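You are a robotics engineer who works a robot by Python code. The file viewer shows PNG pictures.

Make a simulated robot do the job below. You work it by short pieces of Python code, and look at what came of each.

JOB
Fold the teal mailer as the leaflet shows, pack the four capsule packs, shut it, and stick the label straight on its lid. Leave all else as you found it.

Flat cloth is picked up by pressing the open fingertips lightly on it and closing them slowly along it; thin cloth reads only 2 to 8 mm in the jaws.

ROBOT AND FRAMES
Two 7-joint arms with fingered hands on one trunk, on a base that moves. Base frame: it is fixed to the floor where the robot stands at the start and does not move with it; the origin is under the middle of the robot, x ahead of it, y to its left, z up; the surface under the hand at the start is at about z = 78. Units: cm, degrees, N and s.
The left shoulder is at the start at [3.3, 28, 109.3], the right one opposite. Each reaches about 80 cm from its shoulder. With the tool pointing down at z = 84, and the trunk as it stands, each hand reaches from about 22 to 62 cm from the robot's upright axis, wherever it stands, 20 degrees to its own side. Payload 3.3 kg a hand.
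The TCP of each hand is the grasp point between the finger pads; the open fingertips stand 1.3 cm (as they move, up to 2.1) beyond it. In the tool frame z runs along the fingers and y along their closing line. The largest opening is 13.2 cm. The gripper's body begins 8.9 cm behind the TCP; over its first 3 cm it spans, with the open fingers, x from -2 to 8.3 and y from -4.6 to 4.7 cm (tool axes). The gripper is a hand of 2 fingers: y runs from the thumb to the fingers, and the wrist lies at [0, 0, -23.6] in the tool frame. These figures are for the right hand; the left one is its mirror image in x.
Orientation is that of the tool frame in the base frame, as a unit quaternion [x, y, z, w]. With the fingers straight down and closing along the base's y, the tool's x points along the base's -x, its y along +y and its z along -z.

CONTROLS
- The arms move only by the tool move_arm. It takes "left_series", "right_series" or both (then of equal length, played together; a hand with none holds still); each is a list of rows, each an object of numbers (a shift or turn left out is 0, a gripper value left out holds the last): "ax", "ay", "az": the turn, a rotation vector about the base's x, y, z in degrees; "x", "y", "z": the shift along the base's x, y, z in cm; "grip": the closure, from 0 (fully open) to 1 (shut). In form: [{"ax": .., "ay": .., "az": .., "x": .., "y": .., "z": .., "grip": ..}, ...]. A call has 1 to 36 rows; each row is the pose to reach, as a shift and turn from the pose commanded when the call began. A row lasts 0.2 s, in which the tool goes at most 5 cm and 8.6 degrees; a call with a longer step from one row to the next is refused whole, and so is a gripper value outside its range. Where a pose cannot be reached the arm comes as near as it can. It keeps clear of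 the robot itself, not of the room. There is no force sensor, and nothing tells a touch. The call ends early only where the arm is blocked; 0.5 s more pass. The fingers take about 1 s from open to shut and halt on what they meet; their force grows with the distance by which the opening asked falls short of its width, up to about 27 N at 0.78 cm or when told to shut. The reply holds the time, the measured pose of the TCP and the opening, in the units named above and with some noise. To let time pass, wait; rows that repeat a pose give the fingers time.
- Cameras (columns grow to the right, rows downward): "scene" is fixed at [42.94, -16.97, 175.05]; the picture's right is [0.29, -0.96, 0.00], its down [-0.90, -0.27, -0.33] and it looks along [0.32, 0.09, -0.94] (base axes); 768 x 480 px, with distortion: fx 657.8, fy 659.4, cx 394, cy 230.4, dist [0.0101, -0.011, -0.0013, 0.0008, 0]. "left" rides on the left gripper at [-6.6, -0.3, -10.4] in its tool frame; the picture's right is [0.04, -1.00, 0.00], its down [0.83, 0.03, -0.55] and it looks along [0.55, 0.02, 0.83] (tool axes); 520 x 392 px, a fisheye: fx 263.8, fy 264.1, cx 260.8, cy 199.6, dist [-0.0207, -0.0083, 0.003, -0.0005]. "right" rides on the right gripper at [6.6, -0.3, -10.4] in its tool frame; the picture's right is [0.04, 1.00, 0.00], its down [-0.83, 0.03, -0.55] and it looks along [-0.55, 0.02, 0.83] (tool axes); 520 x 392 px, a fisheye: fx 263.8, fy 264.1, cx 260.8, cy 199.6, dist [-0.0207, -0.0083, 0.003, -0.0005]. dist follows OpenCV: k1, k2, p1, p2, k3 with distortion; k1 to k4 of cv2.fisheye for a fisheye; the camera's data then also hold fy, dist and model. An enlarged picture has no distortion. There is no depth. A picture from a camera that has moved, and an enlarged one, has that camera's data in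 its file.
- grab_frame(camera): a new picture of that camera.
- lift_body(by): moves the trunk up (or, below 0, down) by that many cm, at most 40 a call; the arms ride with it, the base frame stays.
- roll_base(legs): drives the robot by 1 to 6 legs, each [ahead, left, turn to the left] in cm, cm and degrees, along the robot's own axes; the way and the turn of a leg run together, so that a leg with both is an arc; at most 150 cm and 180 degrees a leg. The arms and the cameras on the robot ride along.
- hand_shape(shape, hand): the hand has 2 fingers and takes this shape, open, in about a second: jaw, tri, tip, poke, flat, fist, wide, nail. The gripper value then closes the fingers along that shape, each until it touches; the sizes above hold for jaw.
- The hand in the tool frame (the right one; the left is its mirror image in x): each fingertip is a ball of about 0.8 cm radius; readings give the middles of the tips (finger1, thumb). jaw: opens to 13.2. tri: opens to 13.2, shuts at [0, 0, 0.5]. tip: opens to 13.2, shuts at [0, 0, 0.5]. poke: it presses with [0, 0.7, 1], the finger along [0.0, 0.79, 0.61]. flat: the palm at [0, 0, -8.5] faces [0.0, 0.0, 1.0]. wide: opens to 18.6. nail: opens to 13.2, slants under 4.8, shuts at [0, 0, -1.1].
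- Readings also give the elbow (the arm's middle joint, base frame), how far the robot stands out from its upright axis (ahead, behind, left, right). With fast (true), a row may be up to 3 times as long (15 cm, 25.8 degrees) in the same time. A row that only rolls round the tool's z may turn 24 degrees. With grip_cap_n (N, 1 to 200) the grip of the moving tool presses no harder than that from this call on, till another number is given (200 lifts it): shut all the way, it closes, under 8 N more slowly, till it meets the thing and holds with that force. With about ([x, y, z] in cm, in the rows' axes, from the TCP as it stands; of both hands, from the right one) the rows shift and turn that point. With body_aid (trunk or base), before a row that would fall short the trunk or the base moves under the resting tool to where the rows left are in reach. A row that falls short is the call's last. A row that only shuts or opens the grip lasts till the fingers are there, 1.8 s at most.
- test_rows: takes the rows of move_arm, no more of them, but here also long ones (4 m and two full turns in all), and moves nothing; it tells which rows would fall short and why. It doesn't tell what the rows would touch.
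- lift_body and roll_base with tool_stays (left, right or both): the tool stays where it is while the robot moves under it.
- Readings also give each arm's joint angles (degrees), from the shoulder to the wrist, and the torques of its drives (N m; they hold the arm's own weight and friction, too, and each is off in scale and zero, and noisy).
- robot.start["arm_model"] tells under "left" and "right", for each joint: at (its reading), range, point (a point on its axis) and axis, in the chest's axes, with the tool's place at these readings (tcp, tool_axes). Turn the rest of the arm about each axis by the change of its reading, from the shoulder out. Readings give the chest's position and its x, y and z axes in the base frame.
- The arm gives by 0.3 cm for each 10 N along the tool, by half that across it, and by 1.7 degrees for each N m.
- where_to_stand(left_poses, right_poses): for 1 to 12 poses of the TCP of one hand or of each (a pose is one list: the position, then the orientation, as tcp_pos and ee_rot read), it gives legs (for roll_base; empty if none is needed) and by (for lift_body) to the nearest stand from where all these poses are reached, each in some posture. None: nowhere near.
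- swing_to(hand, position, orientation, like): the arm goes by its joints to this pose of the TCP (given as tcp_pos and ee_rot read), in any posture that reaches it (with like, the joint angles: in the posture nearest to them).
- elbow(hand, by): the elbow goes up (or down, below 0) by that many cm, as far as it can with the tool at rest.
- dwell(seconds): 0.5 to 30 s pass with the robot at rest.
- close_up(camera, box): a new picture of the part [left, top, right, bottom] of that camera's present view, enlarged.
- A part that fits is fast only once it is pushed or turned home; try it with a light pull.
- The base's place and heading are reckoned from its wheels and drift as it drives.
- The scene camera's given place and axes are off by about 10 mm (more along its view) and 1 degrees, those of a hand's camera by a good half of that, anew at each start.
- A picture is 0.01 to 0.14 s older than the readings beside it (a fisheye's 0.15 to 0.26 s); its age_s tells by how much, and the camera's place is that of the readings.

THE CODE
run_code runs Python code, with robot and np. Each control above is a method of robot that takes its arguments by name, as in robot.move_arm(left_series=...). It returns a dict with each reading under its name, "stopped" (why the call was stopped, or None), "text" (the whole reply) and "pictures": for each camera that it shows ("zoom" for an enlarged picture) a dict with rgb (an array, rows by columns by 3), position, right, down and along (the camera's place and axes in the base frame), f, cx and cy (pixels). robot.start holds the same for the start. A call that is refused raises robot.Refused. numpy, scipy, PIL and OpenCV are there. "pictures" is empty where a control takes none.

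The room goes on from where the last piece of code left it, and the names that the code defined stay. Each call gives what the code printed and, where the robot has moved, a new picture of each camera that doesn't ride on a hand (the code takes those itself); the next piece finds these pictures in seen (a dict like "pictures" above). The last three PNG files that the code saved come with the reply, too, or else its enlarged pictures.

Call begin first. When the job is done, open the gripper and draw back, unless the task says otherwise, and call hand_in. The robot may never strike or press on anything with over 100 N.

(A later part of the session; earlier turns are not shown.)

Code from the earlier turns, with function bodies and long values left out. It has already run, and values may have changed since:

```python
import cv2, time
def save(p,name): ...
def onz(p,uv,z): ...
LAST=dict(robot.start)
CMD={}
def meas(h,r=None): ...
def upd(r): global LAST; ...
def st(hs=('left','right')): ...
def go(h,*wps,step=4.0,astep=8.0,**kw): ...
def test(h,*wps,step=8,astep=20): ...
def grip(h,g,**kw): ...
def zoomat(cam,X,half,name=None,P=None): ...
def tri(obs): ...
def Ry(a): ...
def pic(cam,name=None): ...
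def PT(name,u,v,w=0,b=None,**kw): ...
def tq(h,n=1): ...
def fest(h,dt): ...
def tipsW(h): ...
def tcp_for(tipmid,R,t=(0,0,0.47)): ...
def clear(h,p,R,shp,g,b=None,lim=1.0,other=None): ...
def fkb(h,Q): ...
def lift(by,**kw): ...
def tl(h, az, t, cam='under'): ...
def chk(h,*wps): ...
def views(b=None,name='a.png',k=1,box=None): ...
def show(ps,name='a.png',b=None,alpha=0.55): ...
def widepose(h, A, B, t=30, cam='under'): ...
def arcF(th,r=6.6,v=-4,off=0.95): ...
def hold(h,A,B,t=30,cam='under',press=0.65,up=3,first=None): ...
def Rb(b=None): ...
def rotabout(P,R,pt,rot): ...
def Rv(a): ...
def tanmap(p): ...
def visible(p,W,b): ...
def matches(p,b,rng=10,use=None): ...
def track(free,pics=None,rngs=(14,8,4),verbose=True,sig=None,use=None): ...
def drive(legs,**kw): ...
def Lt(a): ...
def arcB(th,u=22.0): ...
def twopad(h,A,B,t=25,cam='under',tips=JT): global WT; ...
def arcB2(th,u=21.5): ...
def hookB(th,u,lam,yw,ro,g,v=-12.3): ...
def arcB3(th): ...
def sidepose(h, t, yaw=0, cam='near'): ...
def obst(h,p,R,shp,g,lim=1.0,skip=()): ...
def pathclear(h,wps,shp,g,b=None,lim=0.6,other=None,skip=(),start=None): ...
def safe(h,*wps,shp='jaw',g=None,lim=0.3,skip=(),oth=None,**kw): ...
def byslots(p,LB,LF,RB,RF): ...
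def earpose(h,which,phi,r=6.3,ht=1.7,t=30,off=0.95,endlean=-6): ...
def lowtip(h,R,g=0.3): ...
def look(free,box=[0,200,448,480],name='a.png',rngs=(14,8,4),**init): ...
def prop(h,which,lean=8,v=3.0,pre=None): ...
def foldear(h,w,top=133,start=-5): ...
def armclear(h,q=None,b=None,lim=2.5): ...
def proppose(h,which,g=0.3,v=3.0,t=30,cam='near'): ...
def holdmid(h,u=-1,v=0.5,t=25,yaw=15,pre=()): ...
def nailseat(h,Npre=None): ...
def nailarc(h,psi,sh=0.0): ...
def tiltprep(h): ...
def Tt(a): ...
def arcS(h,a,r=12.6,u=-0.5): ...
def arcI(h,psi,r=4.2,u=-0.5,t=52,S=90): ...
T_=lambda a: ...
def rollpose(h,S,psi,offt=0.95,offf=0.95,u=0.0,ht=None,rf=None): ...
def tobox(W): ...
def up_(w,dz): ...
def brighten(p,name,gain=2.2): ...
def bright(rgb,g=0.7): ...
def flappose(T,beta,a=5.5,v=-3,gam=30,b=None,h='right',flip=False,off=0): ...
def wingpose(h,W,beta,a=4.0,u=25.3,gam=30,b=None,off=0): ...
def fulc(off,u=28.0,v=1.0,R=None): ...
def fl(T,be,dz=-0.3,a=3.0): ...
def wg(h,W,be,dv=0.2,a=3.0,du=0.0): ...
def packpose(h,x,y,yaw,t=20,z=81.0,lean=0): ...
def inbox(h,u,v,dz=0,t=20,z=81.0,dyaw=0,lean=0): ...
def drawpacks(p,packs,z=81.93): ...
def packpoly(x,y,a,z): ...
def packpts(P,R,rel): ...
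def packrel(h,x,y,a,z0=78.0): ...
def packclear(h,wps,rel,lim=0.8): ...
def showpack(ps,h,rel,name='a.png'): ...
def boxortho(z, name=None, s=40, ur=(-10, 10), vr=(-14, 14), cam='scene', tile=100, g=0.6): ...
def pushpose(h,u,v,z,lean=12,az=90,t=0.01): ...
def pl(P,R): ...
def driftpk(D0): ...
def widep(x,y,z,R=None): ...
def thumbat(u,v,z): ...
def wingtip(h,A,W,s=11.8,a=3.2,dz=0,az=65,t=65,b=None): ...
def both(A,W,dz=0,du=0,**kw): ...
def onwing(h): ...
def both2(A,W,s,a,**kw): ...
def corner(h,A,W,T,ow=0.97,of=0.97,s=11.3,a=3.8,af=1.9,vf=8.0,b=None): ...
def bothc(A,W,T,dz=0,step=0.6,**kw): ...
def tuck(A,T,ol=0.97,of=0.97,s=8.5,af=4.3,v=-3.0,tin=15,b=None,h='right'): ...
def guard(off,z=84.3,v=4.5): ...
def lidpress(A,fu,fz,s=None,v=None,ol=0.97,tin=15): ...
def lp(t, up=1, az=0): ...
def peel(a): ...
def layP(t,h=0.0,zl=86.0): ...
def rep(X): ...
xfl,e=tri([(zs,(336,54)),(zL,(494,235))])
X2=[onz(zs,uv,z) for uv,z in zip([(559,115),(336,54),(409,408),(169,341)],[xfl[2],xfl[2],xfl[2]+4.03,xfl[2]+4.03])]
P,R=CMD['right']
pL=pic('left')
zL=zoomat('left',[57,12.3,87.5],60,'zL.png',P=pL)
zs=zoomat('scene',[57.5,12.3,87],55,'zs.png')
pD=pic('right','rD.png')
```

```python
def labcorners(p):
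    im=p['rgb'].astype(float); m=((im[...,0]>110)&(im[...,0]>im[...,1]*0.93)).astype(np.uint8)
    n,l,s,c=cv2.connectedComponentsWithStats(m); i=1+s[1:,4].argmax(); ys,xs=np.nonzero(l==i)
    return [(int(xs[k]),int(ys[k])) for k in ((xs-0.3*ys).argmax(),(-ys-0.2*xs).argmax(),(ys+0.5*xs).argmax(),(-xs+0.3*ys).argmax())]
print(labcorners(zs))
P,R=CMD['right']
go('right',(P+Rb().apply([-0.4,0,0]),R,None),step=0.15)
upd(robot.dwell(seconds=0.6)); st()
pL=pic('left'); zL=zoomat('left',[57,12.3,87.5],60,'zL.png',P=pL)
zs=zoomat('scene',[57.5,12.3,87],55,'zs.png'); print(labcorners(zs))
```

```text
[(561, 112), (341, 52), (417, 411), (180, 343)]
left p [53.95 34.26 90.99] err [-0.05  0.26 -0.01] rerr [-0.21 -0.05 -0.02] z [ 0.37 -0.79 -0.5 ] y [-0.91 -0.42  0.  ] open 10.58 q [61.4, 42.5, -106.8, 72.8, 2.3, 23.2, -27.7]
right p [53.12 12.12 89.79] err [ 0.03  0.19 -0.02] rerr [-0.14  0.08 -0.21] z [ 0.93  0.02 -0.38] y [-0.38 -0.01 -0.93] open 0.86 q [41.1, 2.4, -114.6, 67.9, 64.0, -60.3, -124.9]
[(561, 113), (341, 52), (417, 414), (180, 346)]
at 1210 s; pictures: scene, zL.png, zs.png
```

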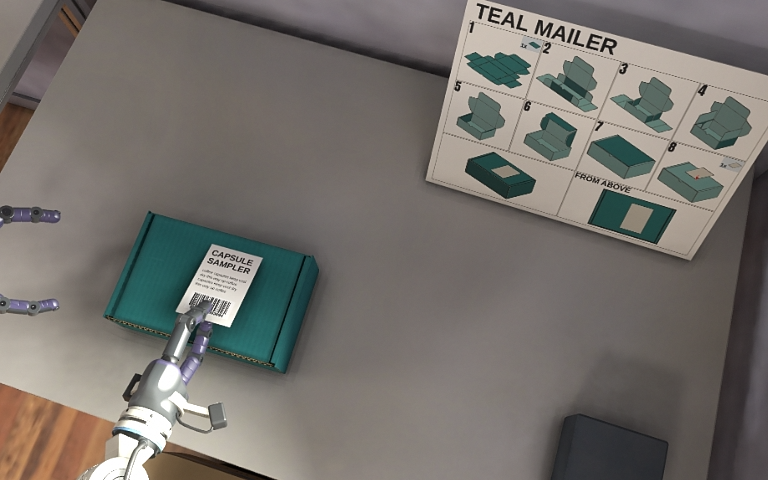

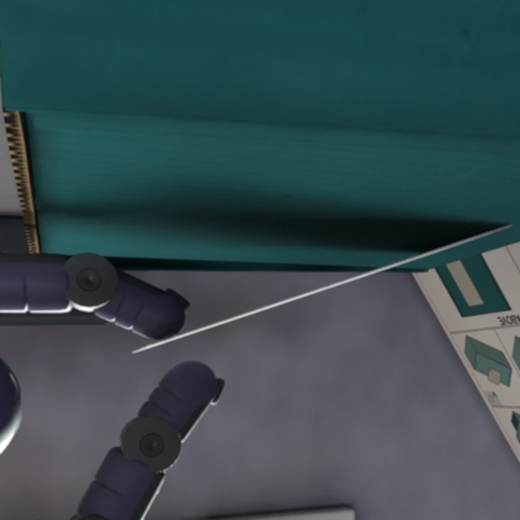

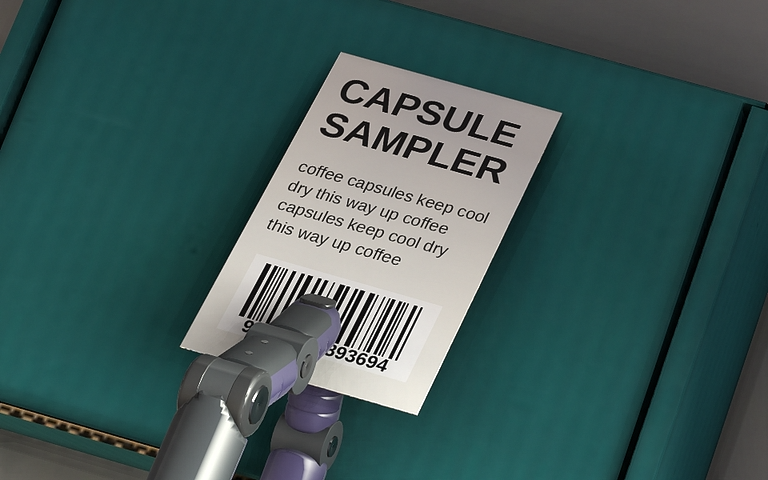

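```python
P,R=CMD['right']; off=np.array([0,1.21,0.47]); tb=P+R.apply(off); print(tb,tobox(tb))
def lowP(t,dz,du=0):
    R2=Rb()*Ry(t-22)*Rb().inv()*R; return (tb+[0,0,dz]+Rb().apply([du,0,0])-R2.apply(off),R2,None)
for t,dz in [(22,0),(28,-0.4),(34,-0.8),(38,-1.0),(42,-1.2)]:
    p,r,_=lowP(t,dz); print(t,dz,clear('right',p,r,'jaw',0.935,lim=2)[:3])
safe('right',lowP(28,-0.3,0),lowP(36,-0.9,-0.1),step=0.3,astep=1.5,lim=0.2)
upd(robot.dwell(seconds=0.6)); st()
pL=pic('left'); zL=zoomat('left',[57,12.3,87.5],60,'zL.png',P=pL)
zs=zoomat('scene',[57.5,12.3,87],55,'zs.png'); print(labcorners(zs))
```

```text
[53.07 11.93 88.51] [[-4.33 -2.42 10.37]]
22 0 [(0.82, 'F', 'f2'), (1.1, 'L', 'f2'), (1.1, 'T', 'f2')]
28 -0.4 [(0.78, 'F', 'f2'), (0.92, 'L', 'f2'), (1.07, 'T', 'f2')]
34 -0.8 [(0.71, 'L', 'f2'), (0.75, 'F', 'f2'), (1.03, 'T', 'f2')]
38 -1.0 [(0.64, 'L', 'f2'), (0.8, 'F', 'f2'), (1.01, 'T', 'f2')]
42 -1.2 [(0.57, 'L', 'f2'), (0.82, 'F', 'f2'), (1.01, 'T', 'f2')]
left p [53.95 34.27 90.99] err [-0.05  0.27 -0.01] rerr [-0.21 -0.05 -0.02] z [ 0.37 -0.79 -0.5 ] y [-0.91 -0.42  0.  ] open 10.58 q [61.4, 42.5, -106.8, 72.8, 2.3, 23.2, -27.7]
right p [53.28 11.97 88.93] err [-0.02  0.04  0.06] rerr [-0.02 -0.47 -0.15] z [ 0.81  0.02 -0.58] y [-0.58 -0.01 -0.81] open 0.86 q [40.3, 8.4, -96.3, 79.6, 40.6, -65.6, -123.2]
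[(562, 107), (342, 48), (425, 422), (190, 356)]
at 1213 s; pictures: scene, zL.png, zs.png
```

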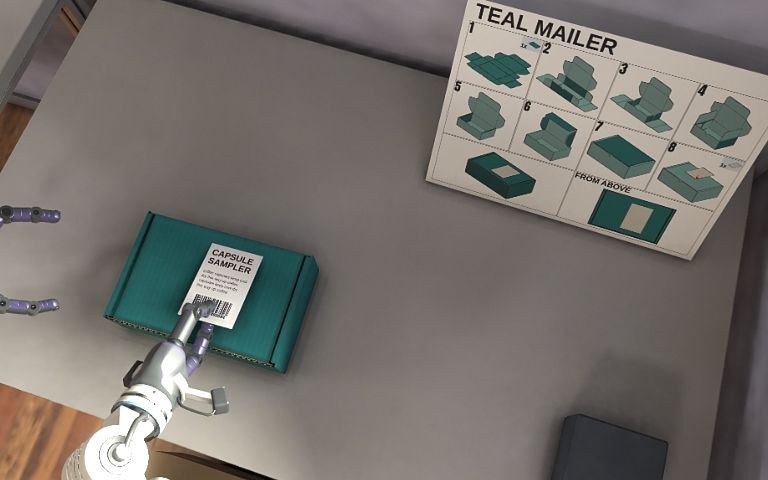

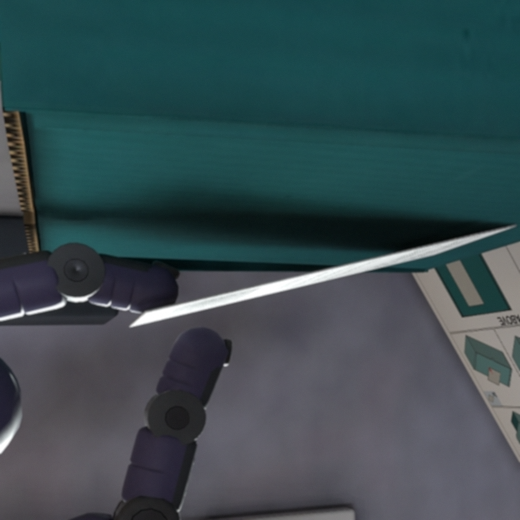

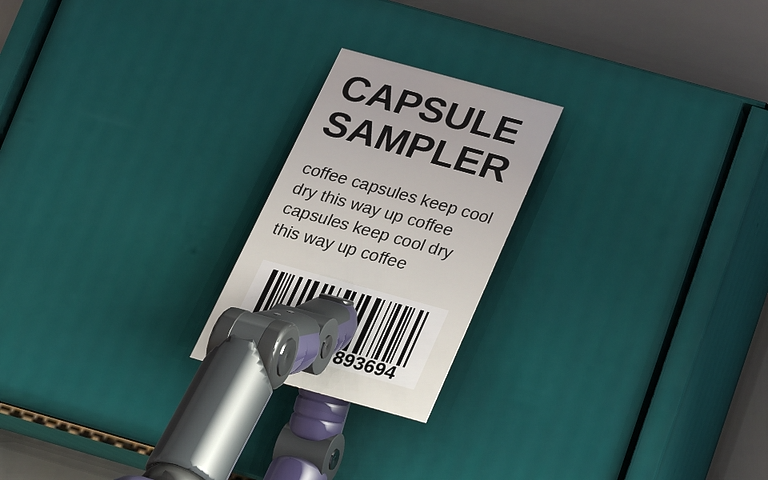

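```python
c=labcorners(zs); rep([onz(zs,uv,z) for uv,z in zip(c,[86.1,86.1,88.8,88.8])])
for k in range(3):
    P,R=CMD['right']
    go('right',(P+Rb().apply([-0.35,0,-0.05]),R,None),step=0.12)
    zs=zoomat('scene',[57.5,12.3,87],55); c=labcorners(zs); print(c,[np.ravel(tobox(onz(zs,uv,86.1))).round(2).tolist() for uv in c[:2]])
save(zs,'zs.png')
upd(robot.dwell(seconds=0.6)); st()
pL=pic('left'); zL=zoomat('left',[57,12.3,87.5],60,'zL.png',P=pL)
```

```text
[[5.93, -5.67, 7.96], [5.89, 1.87, 7.96], [-5.16, -5.81, 10.66], [-5.2, 1.75, 10.66]]
long 0.71 0.59 short 0.27 0.25 centre [ 0.37 -1.96  9.31]
[(561, 110), (340, 52), (426, 428), (191, 363)] [[5.83, -5.67, 7.96], [5.75, 1.88, 7.96]]
[(561, 112), (340, 53), (424, 431), (190, 365)] [[5.76, -5.7, 7.96], [5.72, 1.87, 7.96]]
[(560, 115), (339, 56), (423, 434), (189, 368)] [[5.66, -5.7, 7.96], [5.61, 1.86, 7.96]]
left p [53.95 34.26 90.99] err [-0.05  0.26 -0.01] rerr [-0.21 -0.05 -0.02] z [ 0.37 -0.79 -0.5 ] y [-0.91 -0.42  0.  ] open 10.58 q [61.4, 42.5, -106.8, 72.8, 2.3, 23.2, -27.7]
right p [52.24 12.24 88.82] err [-0.01  0.33  0.1 ] rerr [-0.21  0.07 -0.15] z [ 0.81  0.02 -0.59] y [-0.59 -0.02 -0.81] open 0.86 q [40.6, 8.6, -98.7, 81.2, 43.0, -67.2, -123.7]
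at 1217 s; pictures: scene, zs.png, zL.png
```

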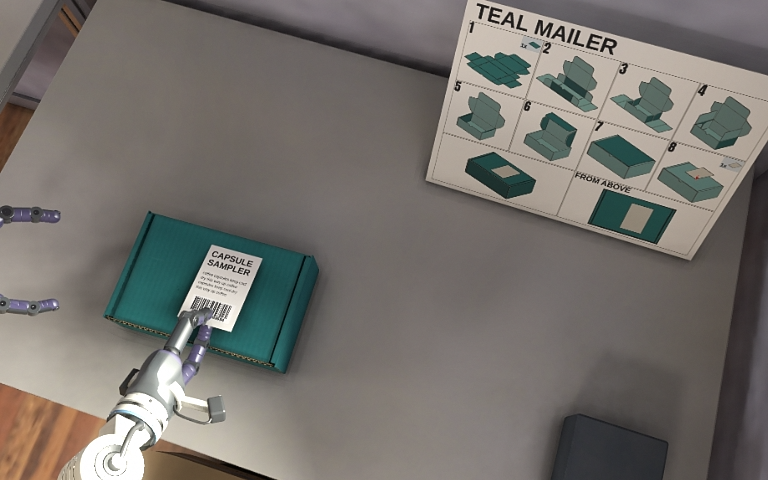

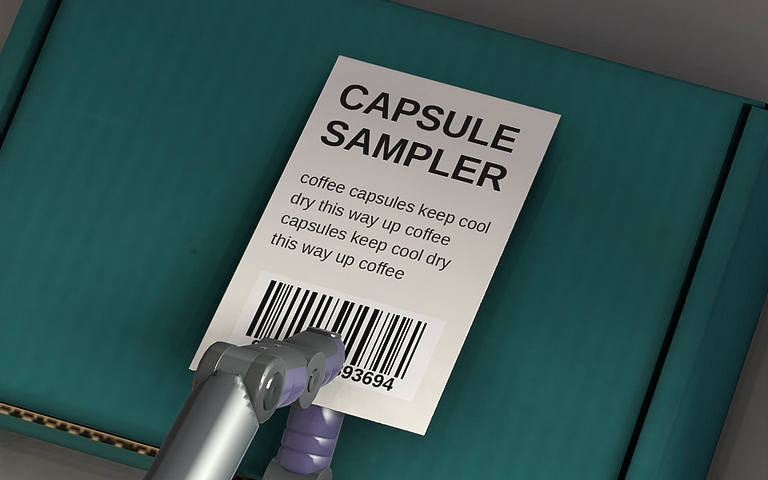

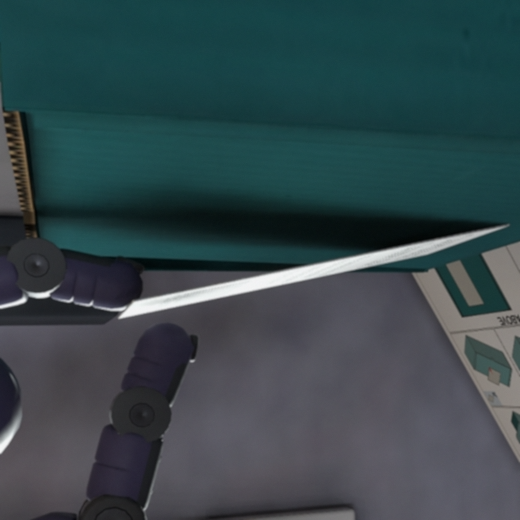

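```python
for k in range(4):
    P,R=CMD['right']
    go('right',(P+Rb().apply([-0.35,0,0]),R,None),step=0.12)
    zs=zoomat('scene',[57.5,12.3,87],55); c=labcorners(zs); print(c,[np.ravel(tobox(onz(zs,uv,86.1))).round(2).tolist() for uv in c[:2]])
save(zs,'zs.png')
upd(robot.dwell(seconds=0.6)); st()
pL=pic('left'); zL=zoomat('left',[57,12.3,87.5],60,'zL.png',P=pL)
```

```text
[(559, 116), (339, 56), (423, 437), (189, 371)] [[5.62, -5.68, 7.96], [5.61, 1.86, 7.96]]
[(565, 102), (344, 45), (450, 443), (226, 367)] [[6.11, -5.71, 7.96], [6.01, 1.84, 7.96]]
[(565, 102), (344, 45), (450, 443), (222, 379)] [[6.11, -5.71, 7.96], [6.01, 1.84, 7.96]]
[(565, 102), (344, 45), (450, 443), (222, 382)] [[6.11, -5.71, 7.96], [6.01, 1.84, 7.96]]
left p [53.95 34.26 90.99] err [-0.05  0.26 -0.01] rerr [-0.21 -0.05 -0.02] z [ 0.37 -0.79 -0.5 ] y [-0.91 -0.42  0.  ] open 10.58 q [61.4, 42.5, -106.8, 72.8, 2.3, 23.2, -27.7]
right p [50.72 12.06 88.75] err [-0.13  0.17  0.03] rerr [-0.21  0.07 -0.15] z [ 0.81  0.02 -0.59] y [-0.59 -0.02 -0.81] open 0.86 q [41.4, 8.8, -103.1, 83.2, 47.8, -69.4, -124.3]
at 1221 s; pictures: scene, zs.png, zL.png
```

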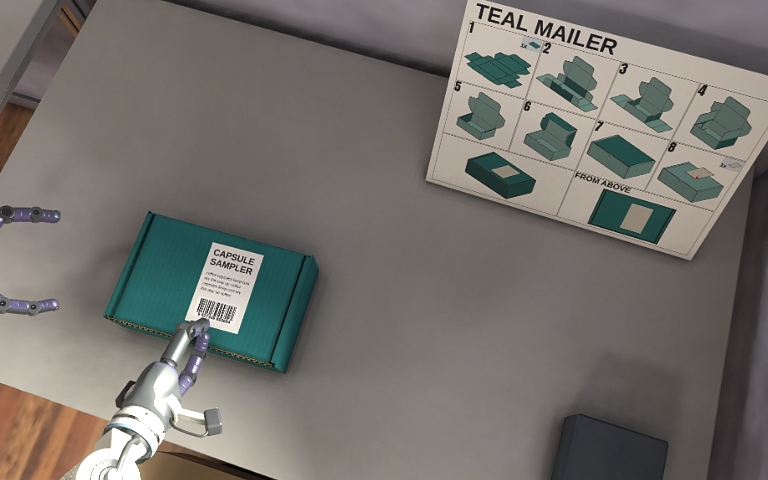

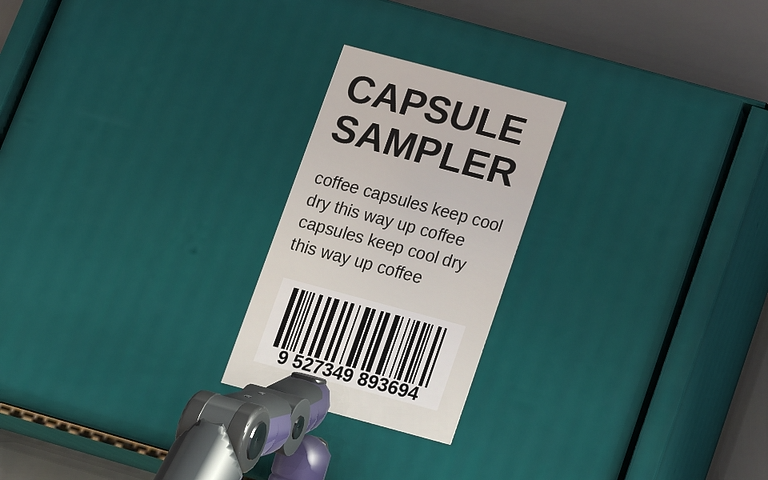

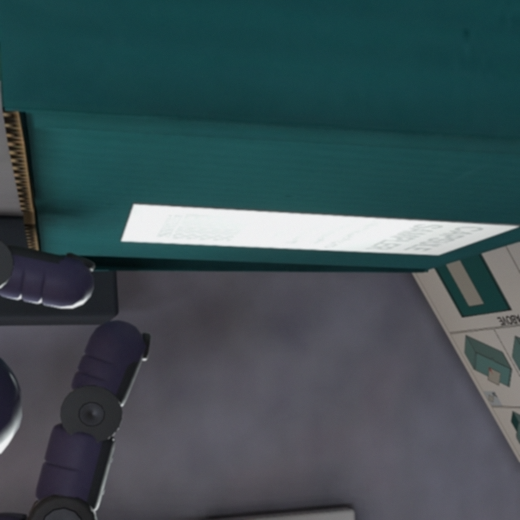

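```python
P,R=CMD['right']
safe('right',(P+[-2,0,3],R,None),([50,-4,95],lp(40,-1,20),None),step=2)
upd(robot.dwell(seconds=0.6)); st()
pL=pic('left'); zL=zoomat('left',[58,12.3,86.5],60,'zL.png',P=pL)
zs=zoomat('scene',[57.5,12.3,87],55,'zs.png'); c=labcorners(zs); print(c)
rep([onz(zs,uv,z) for uv,z in zip(c,[86.1,86.1,85.85,85.85])])
im=boxortho(86.0,'bo.png')
```

```text
left p [53.94 34.19 90.88] err [-0.06  0.19 -0.12] rerr [-0.13 -0.1   0.03] z [ 0.37 -0.79 -0.5 ] y [-0.91 -0.42 -0.  ] open 10.58 q [61.4, 42.5, -106.8, 72.8, 2.3, 23.3, -27.7]
right p [50.02 -3.62 95.  ] err [0.02 0.38 0.  ] rerr [-0.23  0.03 -0.25] z [ 0.72  0.26 -0.64] y [-0.61 -0.22 -0.76] open 0.87 q [40.6, 53.6, -76.4, 116.5, -7.7, -46.8, -105.1]
[(565, 102), (344, 45), (450, 443), (221, 381)]
[[6.11, -5.71, 7.96], [6.01, 1.84, 7.96], [-5.23, -5.9, 7.71], [-5.33, 1.66, 7.71]]
long 0.99 0.9 short 0.81 0.79 centre [ 0.39 -2.03  7.83]
at 1225 s; pictures: scene, zL.png, zs.png, bo.png
```

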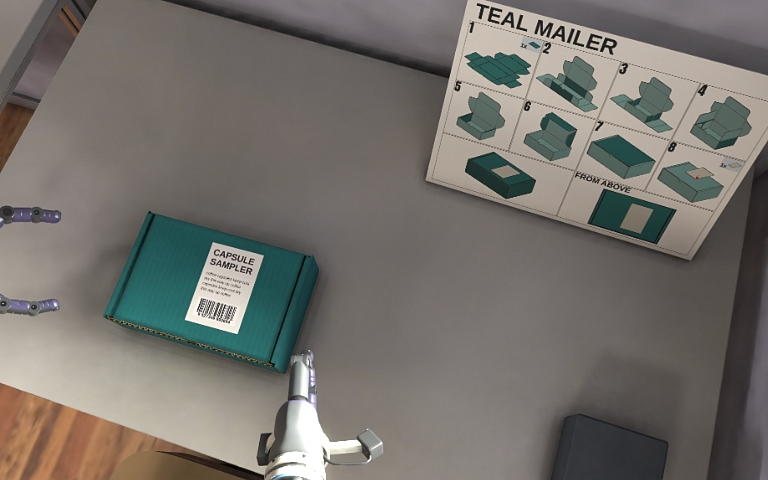

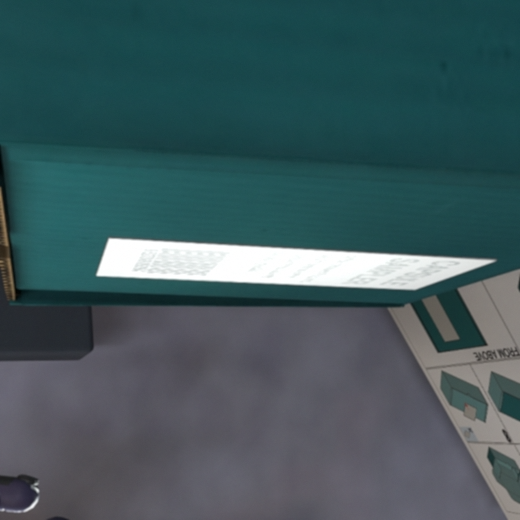

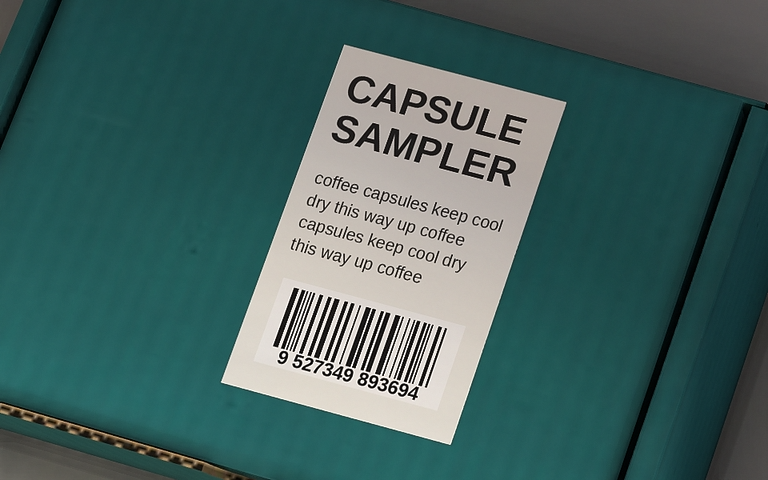

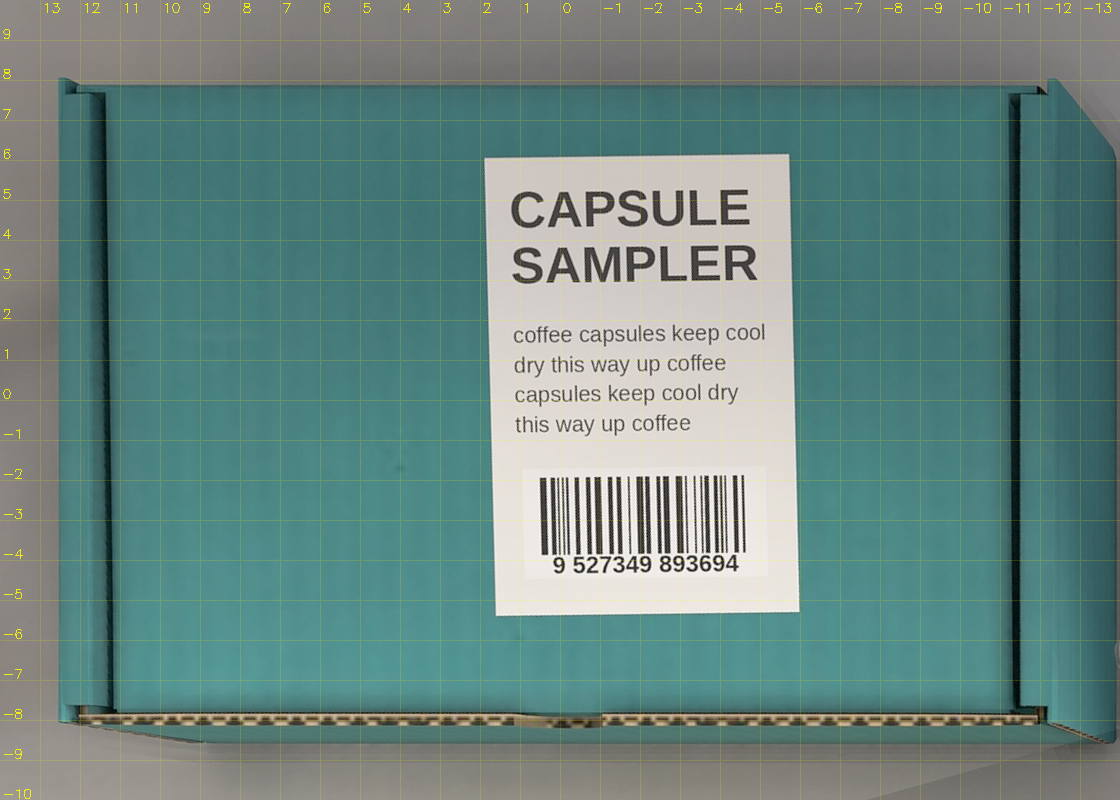

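```python
grip('right',1.0,grip_cap_n=25)
Rp=tl('right',35,25)
def zlid(u): return 85.88+0.0225*u+0.05
def above(u,v,h):
    W=PT('base',u,v,0).copy(); W[2]=zlid(u)+0.85+h; return (tcp_for(W,Rp),Rp,None)
print(test('right',([54,0,96],Rp,None),above(0.4,-2,3),above(0.4,-2,0.3),above(5,0.8,0.3),above(-4,0.8,0.3))[:200])
safe('right',([54,0,96],Rp,None),above(0.4,-2,3),step=3)
safe('right',above(0.4,-2,0.5),step=1,lim=0.0)
upd(robot.dwell(seconds=0.5)); st(); print(tipsW('right'))
t0=tq('right',2)
for k in range(10):
    P,R=CMD['right']; go('right',(P+[0,0,-0.13],R,None))
    f=fest('right',np.array(LAST['right_joint torques'])-t0); print(k,round(CMD['right'][0][2],2),meas('right')[0].round(2),f.round(1))
    if f[2]>9: break
upd(robot.dwell(seconds=1.5)); print(fest('right',tq('right',2)-t0).round(1),tipsW('right'))
pL=pic('left'); zL=zoomat('left',[58,12.3,86.5],60,'zL.png',P=pL)
```

```text
right hand would fall short: row 9 (row 9: the arm is stretched; short by 0.9 cm and 0.0 degrees; another posture of the arm reaches the last pose; with body_aid the robot looks for a place from which
left p [54.05 34.32 90.99] err [ 0.05  0.32 -0.01] rerr [-0.26 -0.02  0.06] z [ 0.37 -0.79 -0.5 ] y [-0.91 -0.42  0.  ] open 10.58 q [61.5, 42.7, -106.8, 73.2, 2.3, 23.1, -27.8]
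right p [57.58 12.45 87.74] err [-0.05  0.13  0.03] rerr [-0.47  0.13  0.21] z [ 0.34  0.24 -0.91] y [-0.58  0.82 -0.01] open 0.0 q [60.7, 3.3, -71.5, 49.0, -51.5, -30.2, -13.4]
[[57.49 12.92 87.39]
 [58.02 12.16 87.37]]
0 87.58 [57.57 12.43 87.68] [-1.2 -0.8  1.8]
1 87.45 [57.61 12.5  87.49] [-0.4 -0.5  0.9]
2 87.32 [57.5  12.41 87.4 ] [-0.5 -0.7  0.9]
3 87.19 [57.7  12.55 87.39] [-1.4 -1.3  4.5]
4 87.06 [57.7  12.56 87.38] [-1.4 -2.   4.9]
5 86.93 [57.71 12.56 87.36] [-3.2 -3.3 10.6]
[-2.2 -2.3  8.9] [[57.62 13.03 87.  ]
 [58.14 12.26 87.11]]
at 1238 s; pictures: scene, zL.png
```

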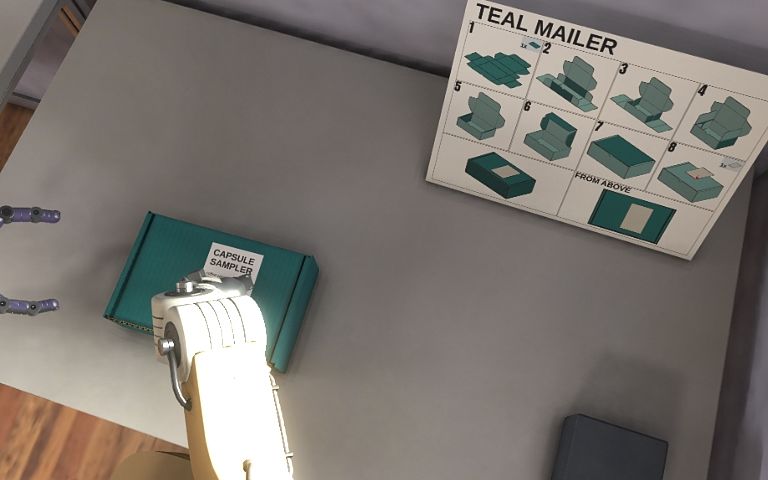

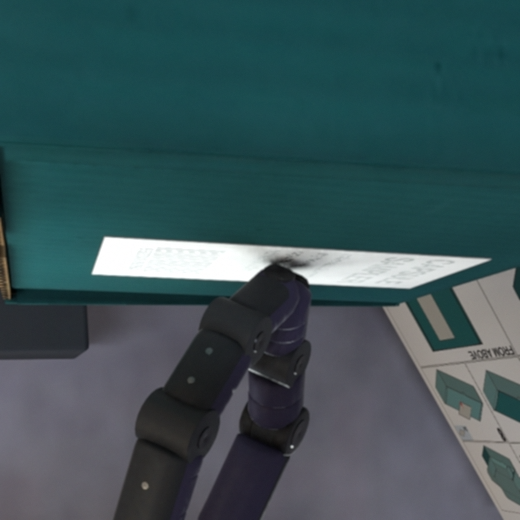

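```python
P,R=CMD['right']; go('right',(P+[0,0,0.6],R,None),(P+[0,0,2],R,None),step=0.6)
Rp=tl('right',35,38)
pts=[(-3.9,-4.7),(-3.9,-2.1),(-3.9,0.5),(0.4,0.6),(4.7,0.6),(4.7,-2),(4.7,-4.6),(0.4,-4.6)]
print(test('right',*[above(u,v,0.3) for u,v in pts])[:200])
def press(u,v,F=8.5,hold=1.0):
    safe('right',above(u,v,1.6),step=2,lim=0.0)
    go('right',above(u,v,0.6),step=0.5); t0=tq('right',2); e0=meas('right')[0][2]-CMD['right'][0][2]
    for k in range(9):
        P,R=CMD['right']; go('right',(P+[0,0,-0.14],R,None))
        f=fest('right',np.array(LAST['right_joint torques'])-t0); lag=meas('right')[0][2]-CMD['right'][0][2]-e0
        if (f[2]>F and lag>0.2) or f[2]>F+4 or lag>0.6: break
    upd(robot.dwell(seconds=hold)); f=fest('right',np.array(LAST['right_joint torques'])-t0)
    print((u,v),k,'F',f.round(1),'lag %.2f'%lag,'tip',np.ravel(tobox(tipsW('right').mean(0))).round(2))
    P,R=CMD['right']; go('right',(P+[0,0,0.7],R,None),above(u,v,1.6),step=0.7)
for u,v in pts[:3]: press(u,v)
pL=pic('left'); zL=zoomat('left',[58,12.3,86.5],60,'zL.png',P=pL)
```

```text
every row is in reach
right fingertips at the last pose, as now bent (base frame): [[57.5, 10.4, 87.2], [58.0, 9.5, 87.3]]
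(-3.9, -4.7) 6 F [-3.4 -1.7  9.9] lag 0.55 tip [-3.96 -4.76  8.8 ]
(-3.9, -2.1) 7 F [-2.9 -2.9 12.5] lag 0.53 tip [-4.09 -1.99  8.72]
(-3.9, 0.5) 5 F [-4.8 -2.3  9.2] lag 0.25 tip [-4.1   0.61  8.68]
at 1263 s; pictures: scene, zL.png
```

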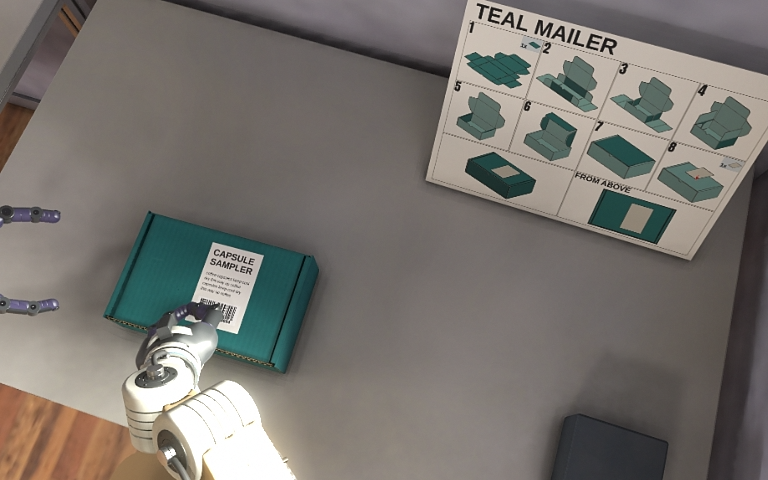

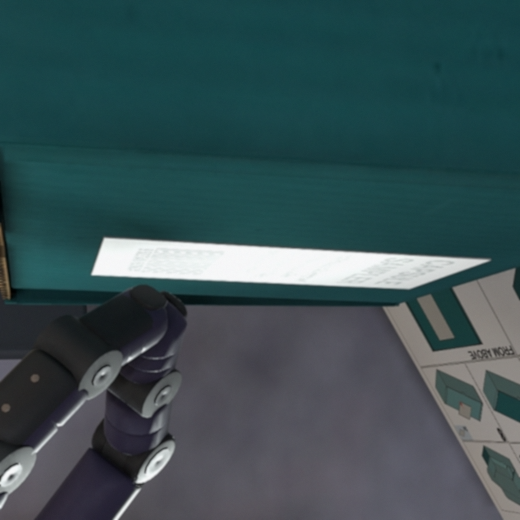

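```python
for u,v in pts[3:]+[(0.4,-2.0)]: press(u,v)
safe('right',above(0.4,-2,4),([52,-8,96],tl('right',45,40),None),step=3)
upd(robot.dwell(seconds=0.6)); st()
pL=pic('left'); zL=zoomat('left',[58,12.3,86.5],60,'zL.png',P=pL)
zs=zoomat('scene',[57.5,12.3,87],55,'zs.png'); c=labcorners(zs); print(c)
rep([onz(zs,uv,z) for uv,z in zip(c,[86.1,86.1,85.85,85.85])])
im=boxortho(86.0,'bo.png')
```

```text
(0.4, 0.6) 5 F [-3.8 -2.8  8. ] lag 0.25 tip [0.24 0.78 8.87]
(4.7, 0.6) 5 F [-4.4 -3.  10. ] lag 0.41 tip [4.71 0.84 9.02]
(4.7, -2) 5 F [-4.1 -0.2  7.9] lag 0.30 tip [ 4.46 -1.91  9.01]
(4.7, -4.6) 5 F [-5.5 -2.  11.4] lag 0.20 tip [ 4.61 -4.51  8.95]
(0.4, -4.6) 6 F [-3.2 -0.8  9.5] lag 0.45 tip [ 0.24 -4.39  8.94]
(0.4, -2.0) 5 F [-4.4 -1.6  9.7] lag 0.31 tip [ 0.31 -1.91  8.73]
left p [53.94 34.34 90.95] err [-0.06  0.34 -0.05] rerr [-0.07 -0.02 -0.  ] z [ 0.37 -0.79 -0.5 ] y [-0.91 -0.42  0.  ] open 10.58 q [61.5, 42.6, -106.8, 73.1, 2.2, 23.2, -27.7]
right p [52.   -8.02 95.91] err [ 0.   -0.02 -0.09] rerr [-0.16  0.2  -0.1 ] z [ 0.45  0.45 -0.77] y [-0.71  0.71  0.  ] open 0.0 q [50.7, 55.7, -62.9, 98.4, -46.0, -11.3, -20.9]
[(565, 102), (344, 45), (450, 443), (221, 381)]
[[6.11, -5.71, 7.96], [6.01, 1.84, 7.96], [-5.23, -5.9, 7.71], [-5.33, 1.66, 7.71]]
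long 0.99 0.9 short 0.81 0.79 centre [ 0.39 -2.03  7.83]
at 1313 s; pictures: scene, zL.png, zs.png, bo.png
```

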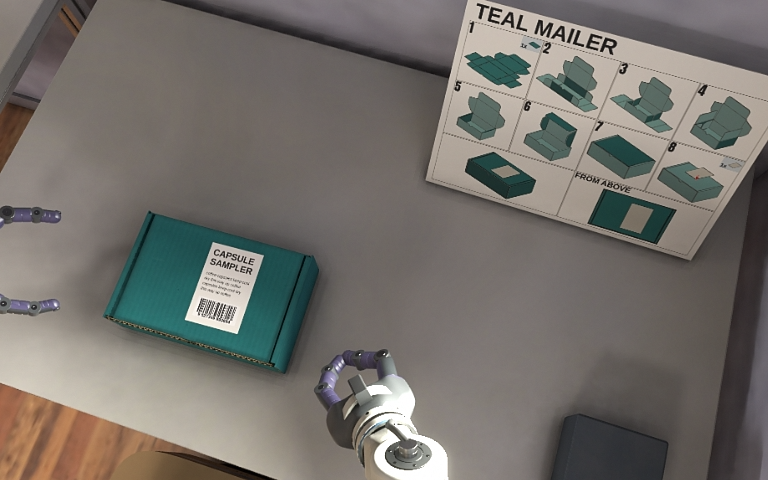

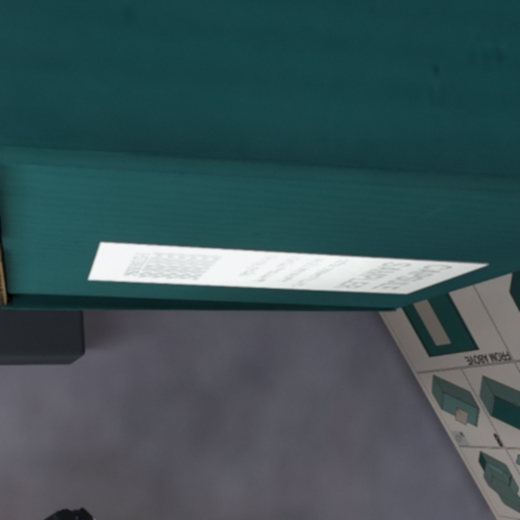

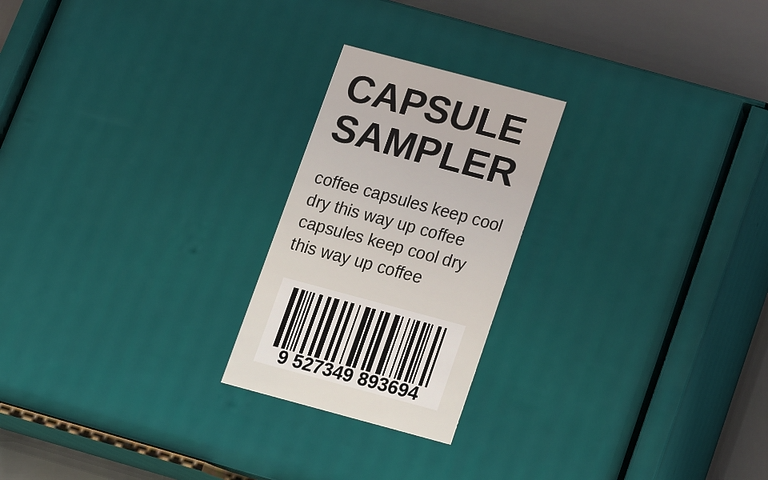

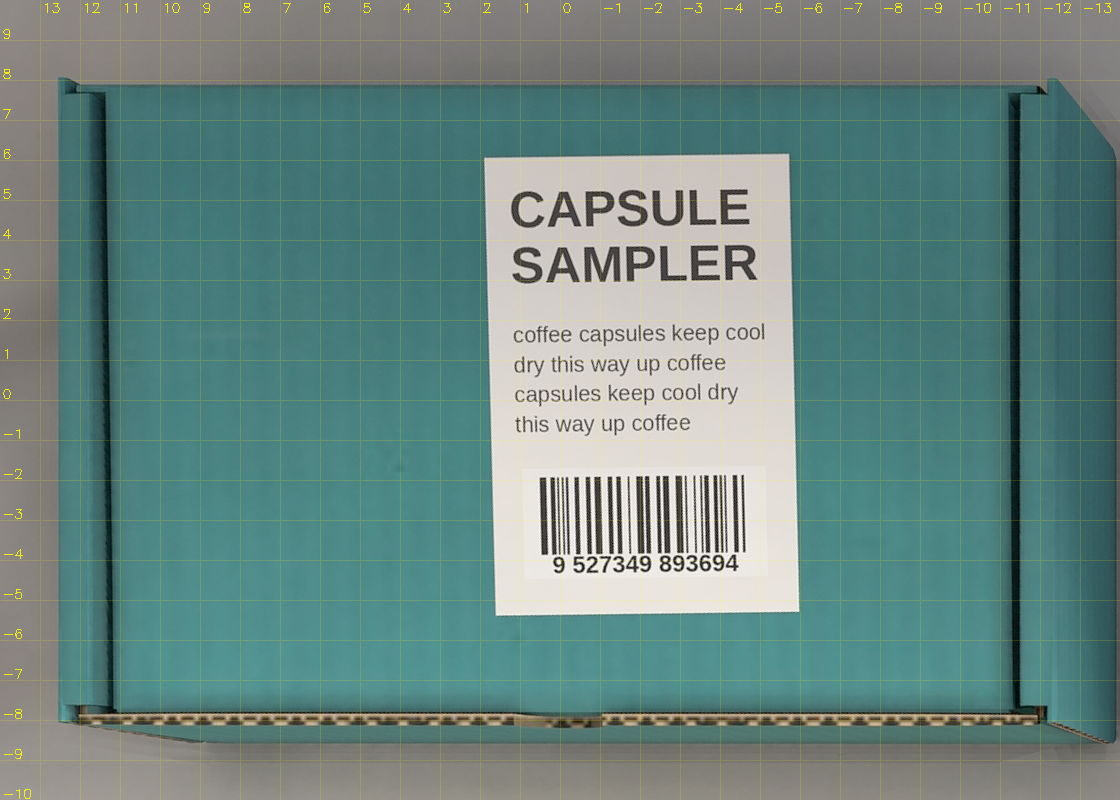

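```python
grip('right',0.8)
Rp=tl('right',20,35)
safe('right',above(1.5,-2,3),step=3)
safe('right',above(1.5,-2,0.6),step=1,lim=0.0)
t0=tq('right',2); e0=meas('right')[0][2]-CMD['right'][0][2]
for k in range(10):
    P,R=CMD['right']; go('right',(P+[0,0,-0.1],R,None))
    f=fest('right',np.array(LAST['right_joint torques'])-t0); lag=meas('right')[0][2]-CMD['right'][0][2]-e0
    print(k,f.round(1),round(lag,2),tipsW('right')[:,2].round(2))
    if (f[2]>3 and lag>0.08) or f[2]>6: break
pL=pic('left'); zL=zoomat('left',[58,12.3,86.5],60,'zL0.png',P=pL)
for k in range(3):
    P,R=CMD['right']; go('right',(P+Rb().apply([-0.3,0,-0.007]),R,None),step=0.15)
    print(fest('right',np.array(LAST['right_joint torques'])-t0).round(1),tipsW('right').round(2).tolist())
pL=pic('left'); zL=zoomat('left',[58,12.3,86.5],60,'zL.png',P=pL)
P,R=CMD['right']; go('right',(P+[0,0,0.7],R,None),(P+[0,0,4],R,None),step=1)
safe('right',([52,-8,96],tl('right',45,40),None),step=3)
zs=zoomat('scene',[57.5,12.3,87],55); c=labcorners(zs); print(c)
im=boxortho(86.0,'bo.png')
```

```text
0 [ 1.1  0.6 -0.6] 0.04 [87.26 87.28]
1 [-1.  -0.9  0.6] 0.14 [87.26 87.28]
2 [ 1.6  0.6 -0.8] 0.08 [87.1  87.12]
3 [ 0.1 -0.1 -0.1] 0.05 [86.97 86.99]
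4 [ 0.5 -0.8  1.1] 0.14 [86.96 86.98]
5 [-0.5 -0.3  4. ] 0.23 [86.95 86.98]
[0.4 0.6 3.1] [[57.85, 14.54, 86.97], [59.3, 10.55, 87.07]]
[-0.4  1.8  4.7] [[57.58, 14.49, 86.88], [59.08, 10.45, 86.87]]
[-0.6 -0.1  6.6] [[57.28, 14.45, 86.97], [58.83, 10.29, 87.09]]
[(565, 102), (344, 45), (450, 443), (221, 381)]
at 1330 s; pictures: scene, zL0.png, zL.png, bo.png
```

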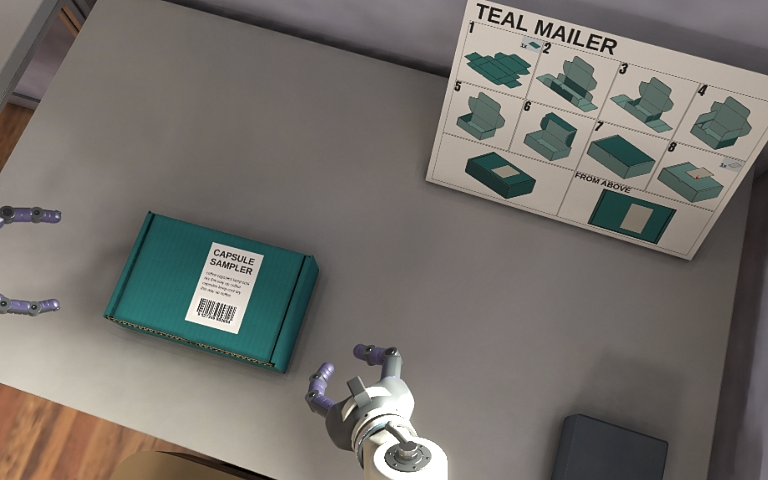

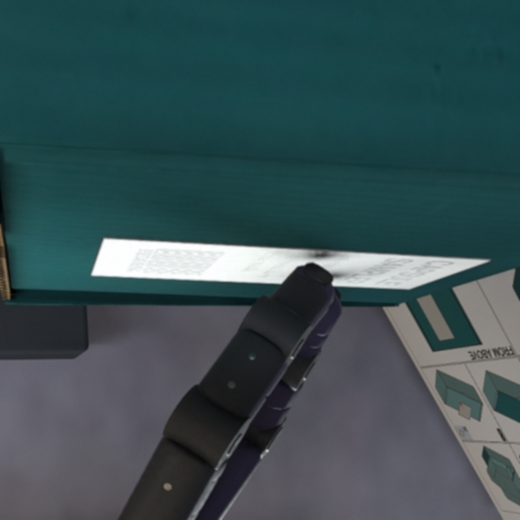

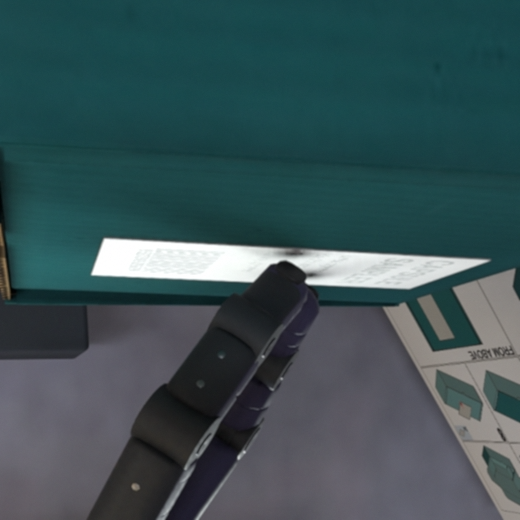

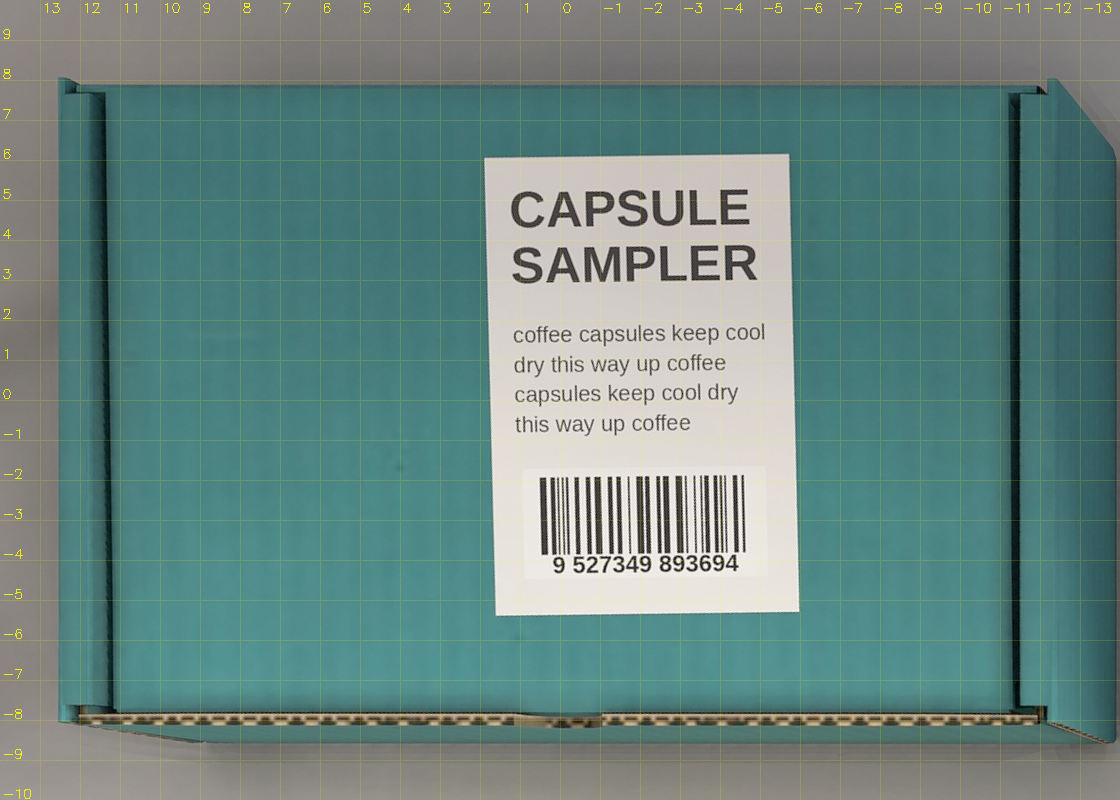

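```python
grip('right',0.0)
Rp=tl('right',5,38)
off=np.array([0,7.4,0.47])
def aboveF(u,v,h):
    W=PT('base',u,v,0).copy(); W[2]=zlid(u)+0.85+h; return (W-Rp.apply(off),Rp,None)
safe('right',aboveF(1.5,-2,6),aboveF(1.5,-2,3),step=3)
safe('right',aboveF(1.5,-2,0.6),step=1,lim=0.0)
t0=tq('right',2); e0=meas('right')[0][2]-CMD['right'][0][2]
for k in range(11):
    P,R=CMD['right']; go('right',(P+[0,0,-0.1],R,None))
    f=fest('right',np.array(LAST['right_joint torques'])-t0); lag=meas('right')[0][2]-CMD['right'][0][2]-e0
    print(k,f.round(1),round(lag,2),tipsW('right')[:,2].round(2))
    if (f[2]>2.5 and lag>0.08 and tipsW('right')[0,2]<87.0) or f[2]>6: break
pL=pic('left'); zL=zoomat('left',[58,12.3,86.5],60,'zL0.png',P=pL)
for k in range(3):
    P,R=CMD['right']; go('right',(P+Rb().apply([-0.3,0,-0.007]),R,None),step=0.15)
    print(fest('right',np.array(LAST['right_joint torques'])-t0).round(1),tipsW('right').round(2).tolist())
pL=pic('left'); zL=zoomat('left',[58,12.3,86.5],60,'zL.png',P=pL)
P,R=CMD['right']; go('right',(P+[0,0,0.7],R,None),(P+[0,0,5],R,None),step=1)
safe('right',([50,-12,98],tl('right',35,40),None),step=3)
zs=zoomat('scene',[57.5,12.3,87],55); c=labcorners(zs); print(c)
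im=boxortho(86.0,'bo.png')
```

```text
0 [ 0.8  0.2 -0.6] -0.04 [87.18 87.25]
1 [-2.2 -1.5  2. ] -0.11 [87.01 87.08]
2 [ 1.5  0.5 -1.3] 0.07 [87.09 87.16]
3 [-2.7 -1.5  1.3] -0.04 [86.88 86.95]
4 [-1.8 -1.3  1.7] -0.02 [86.8  86.87]
5 [-2.8 -1.6  1.9] -0.0 [86.72 86.79]
6 [ 0.1 -0.3 -0.1] 0.09 [86.72 86.77]
7 [-1.5 -0.2  2.7] 0.14 [86.82 86.69]
[1.9 0.8 1.1] [[58.7, 12.68, 86.78], [59.85, -2.31, 86.65]]
[2.4 0.9 2.1] [[58.42, 12.76, 86.62], [59.66, -2.19, 86.54]]
[1.7 0.6 2.9] [[58.08, 12.29, 86.77], [59.36, -2.45, 86.56]]
[(565, 102), (344, 45), (450, 443), (221, 381)]
at 1346 s; pictures: scene, zL0.png, zL.png, bo.png
```

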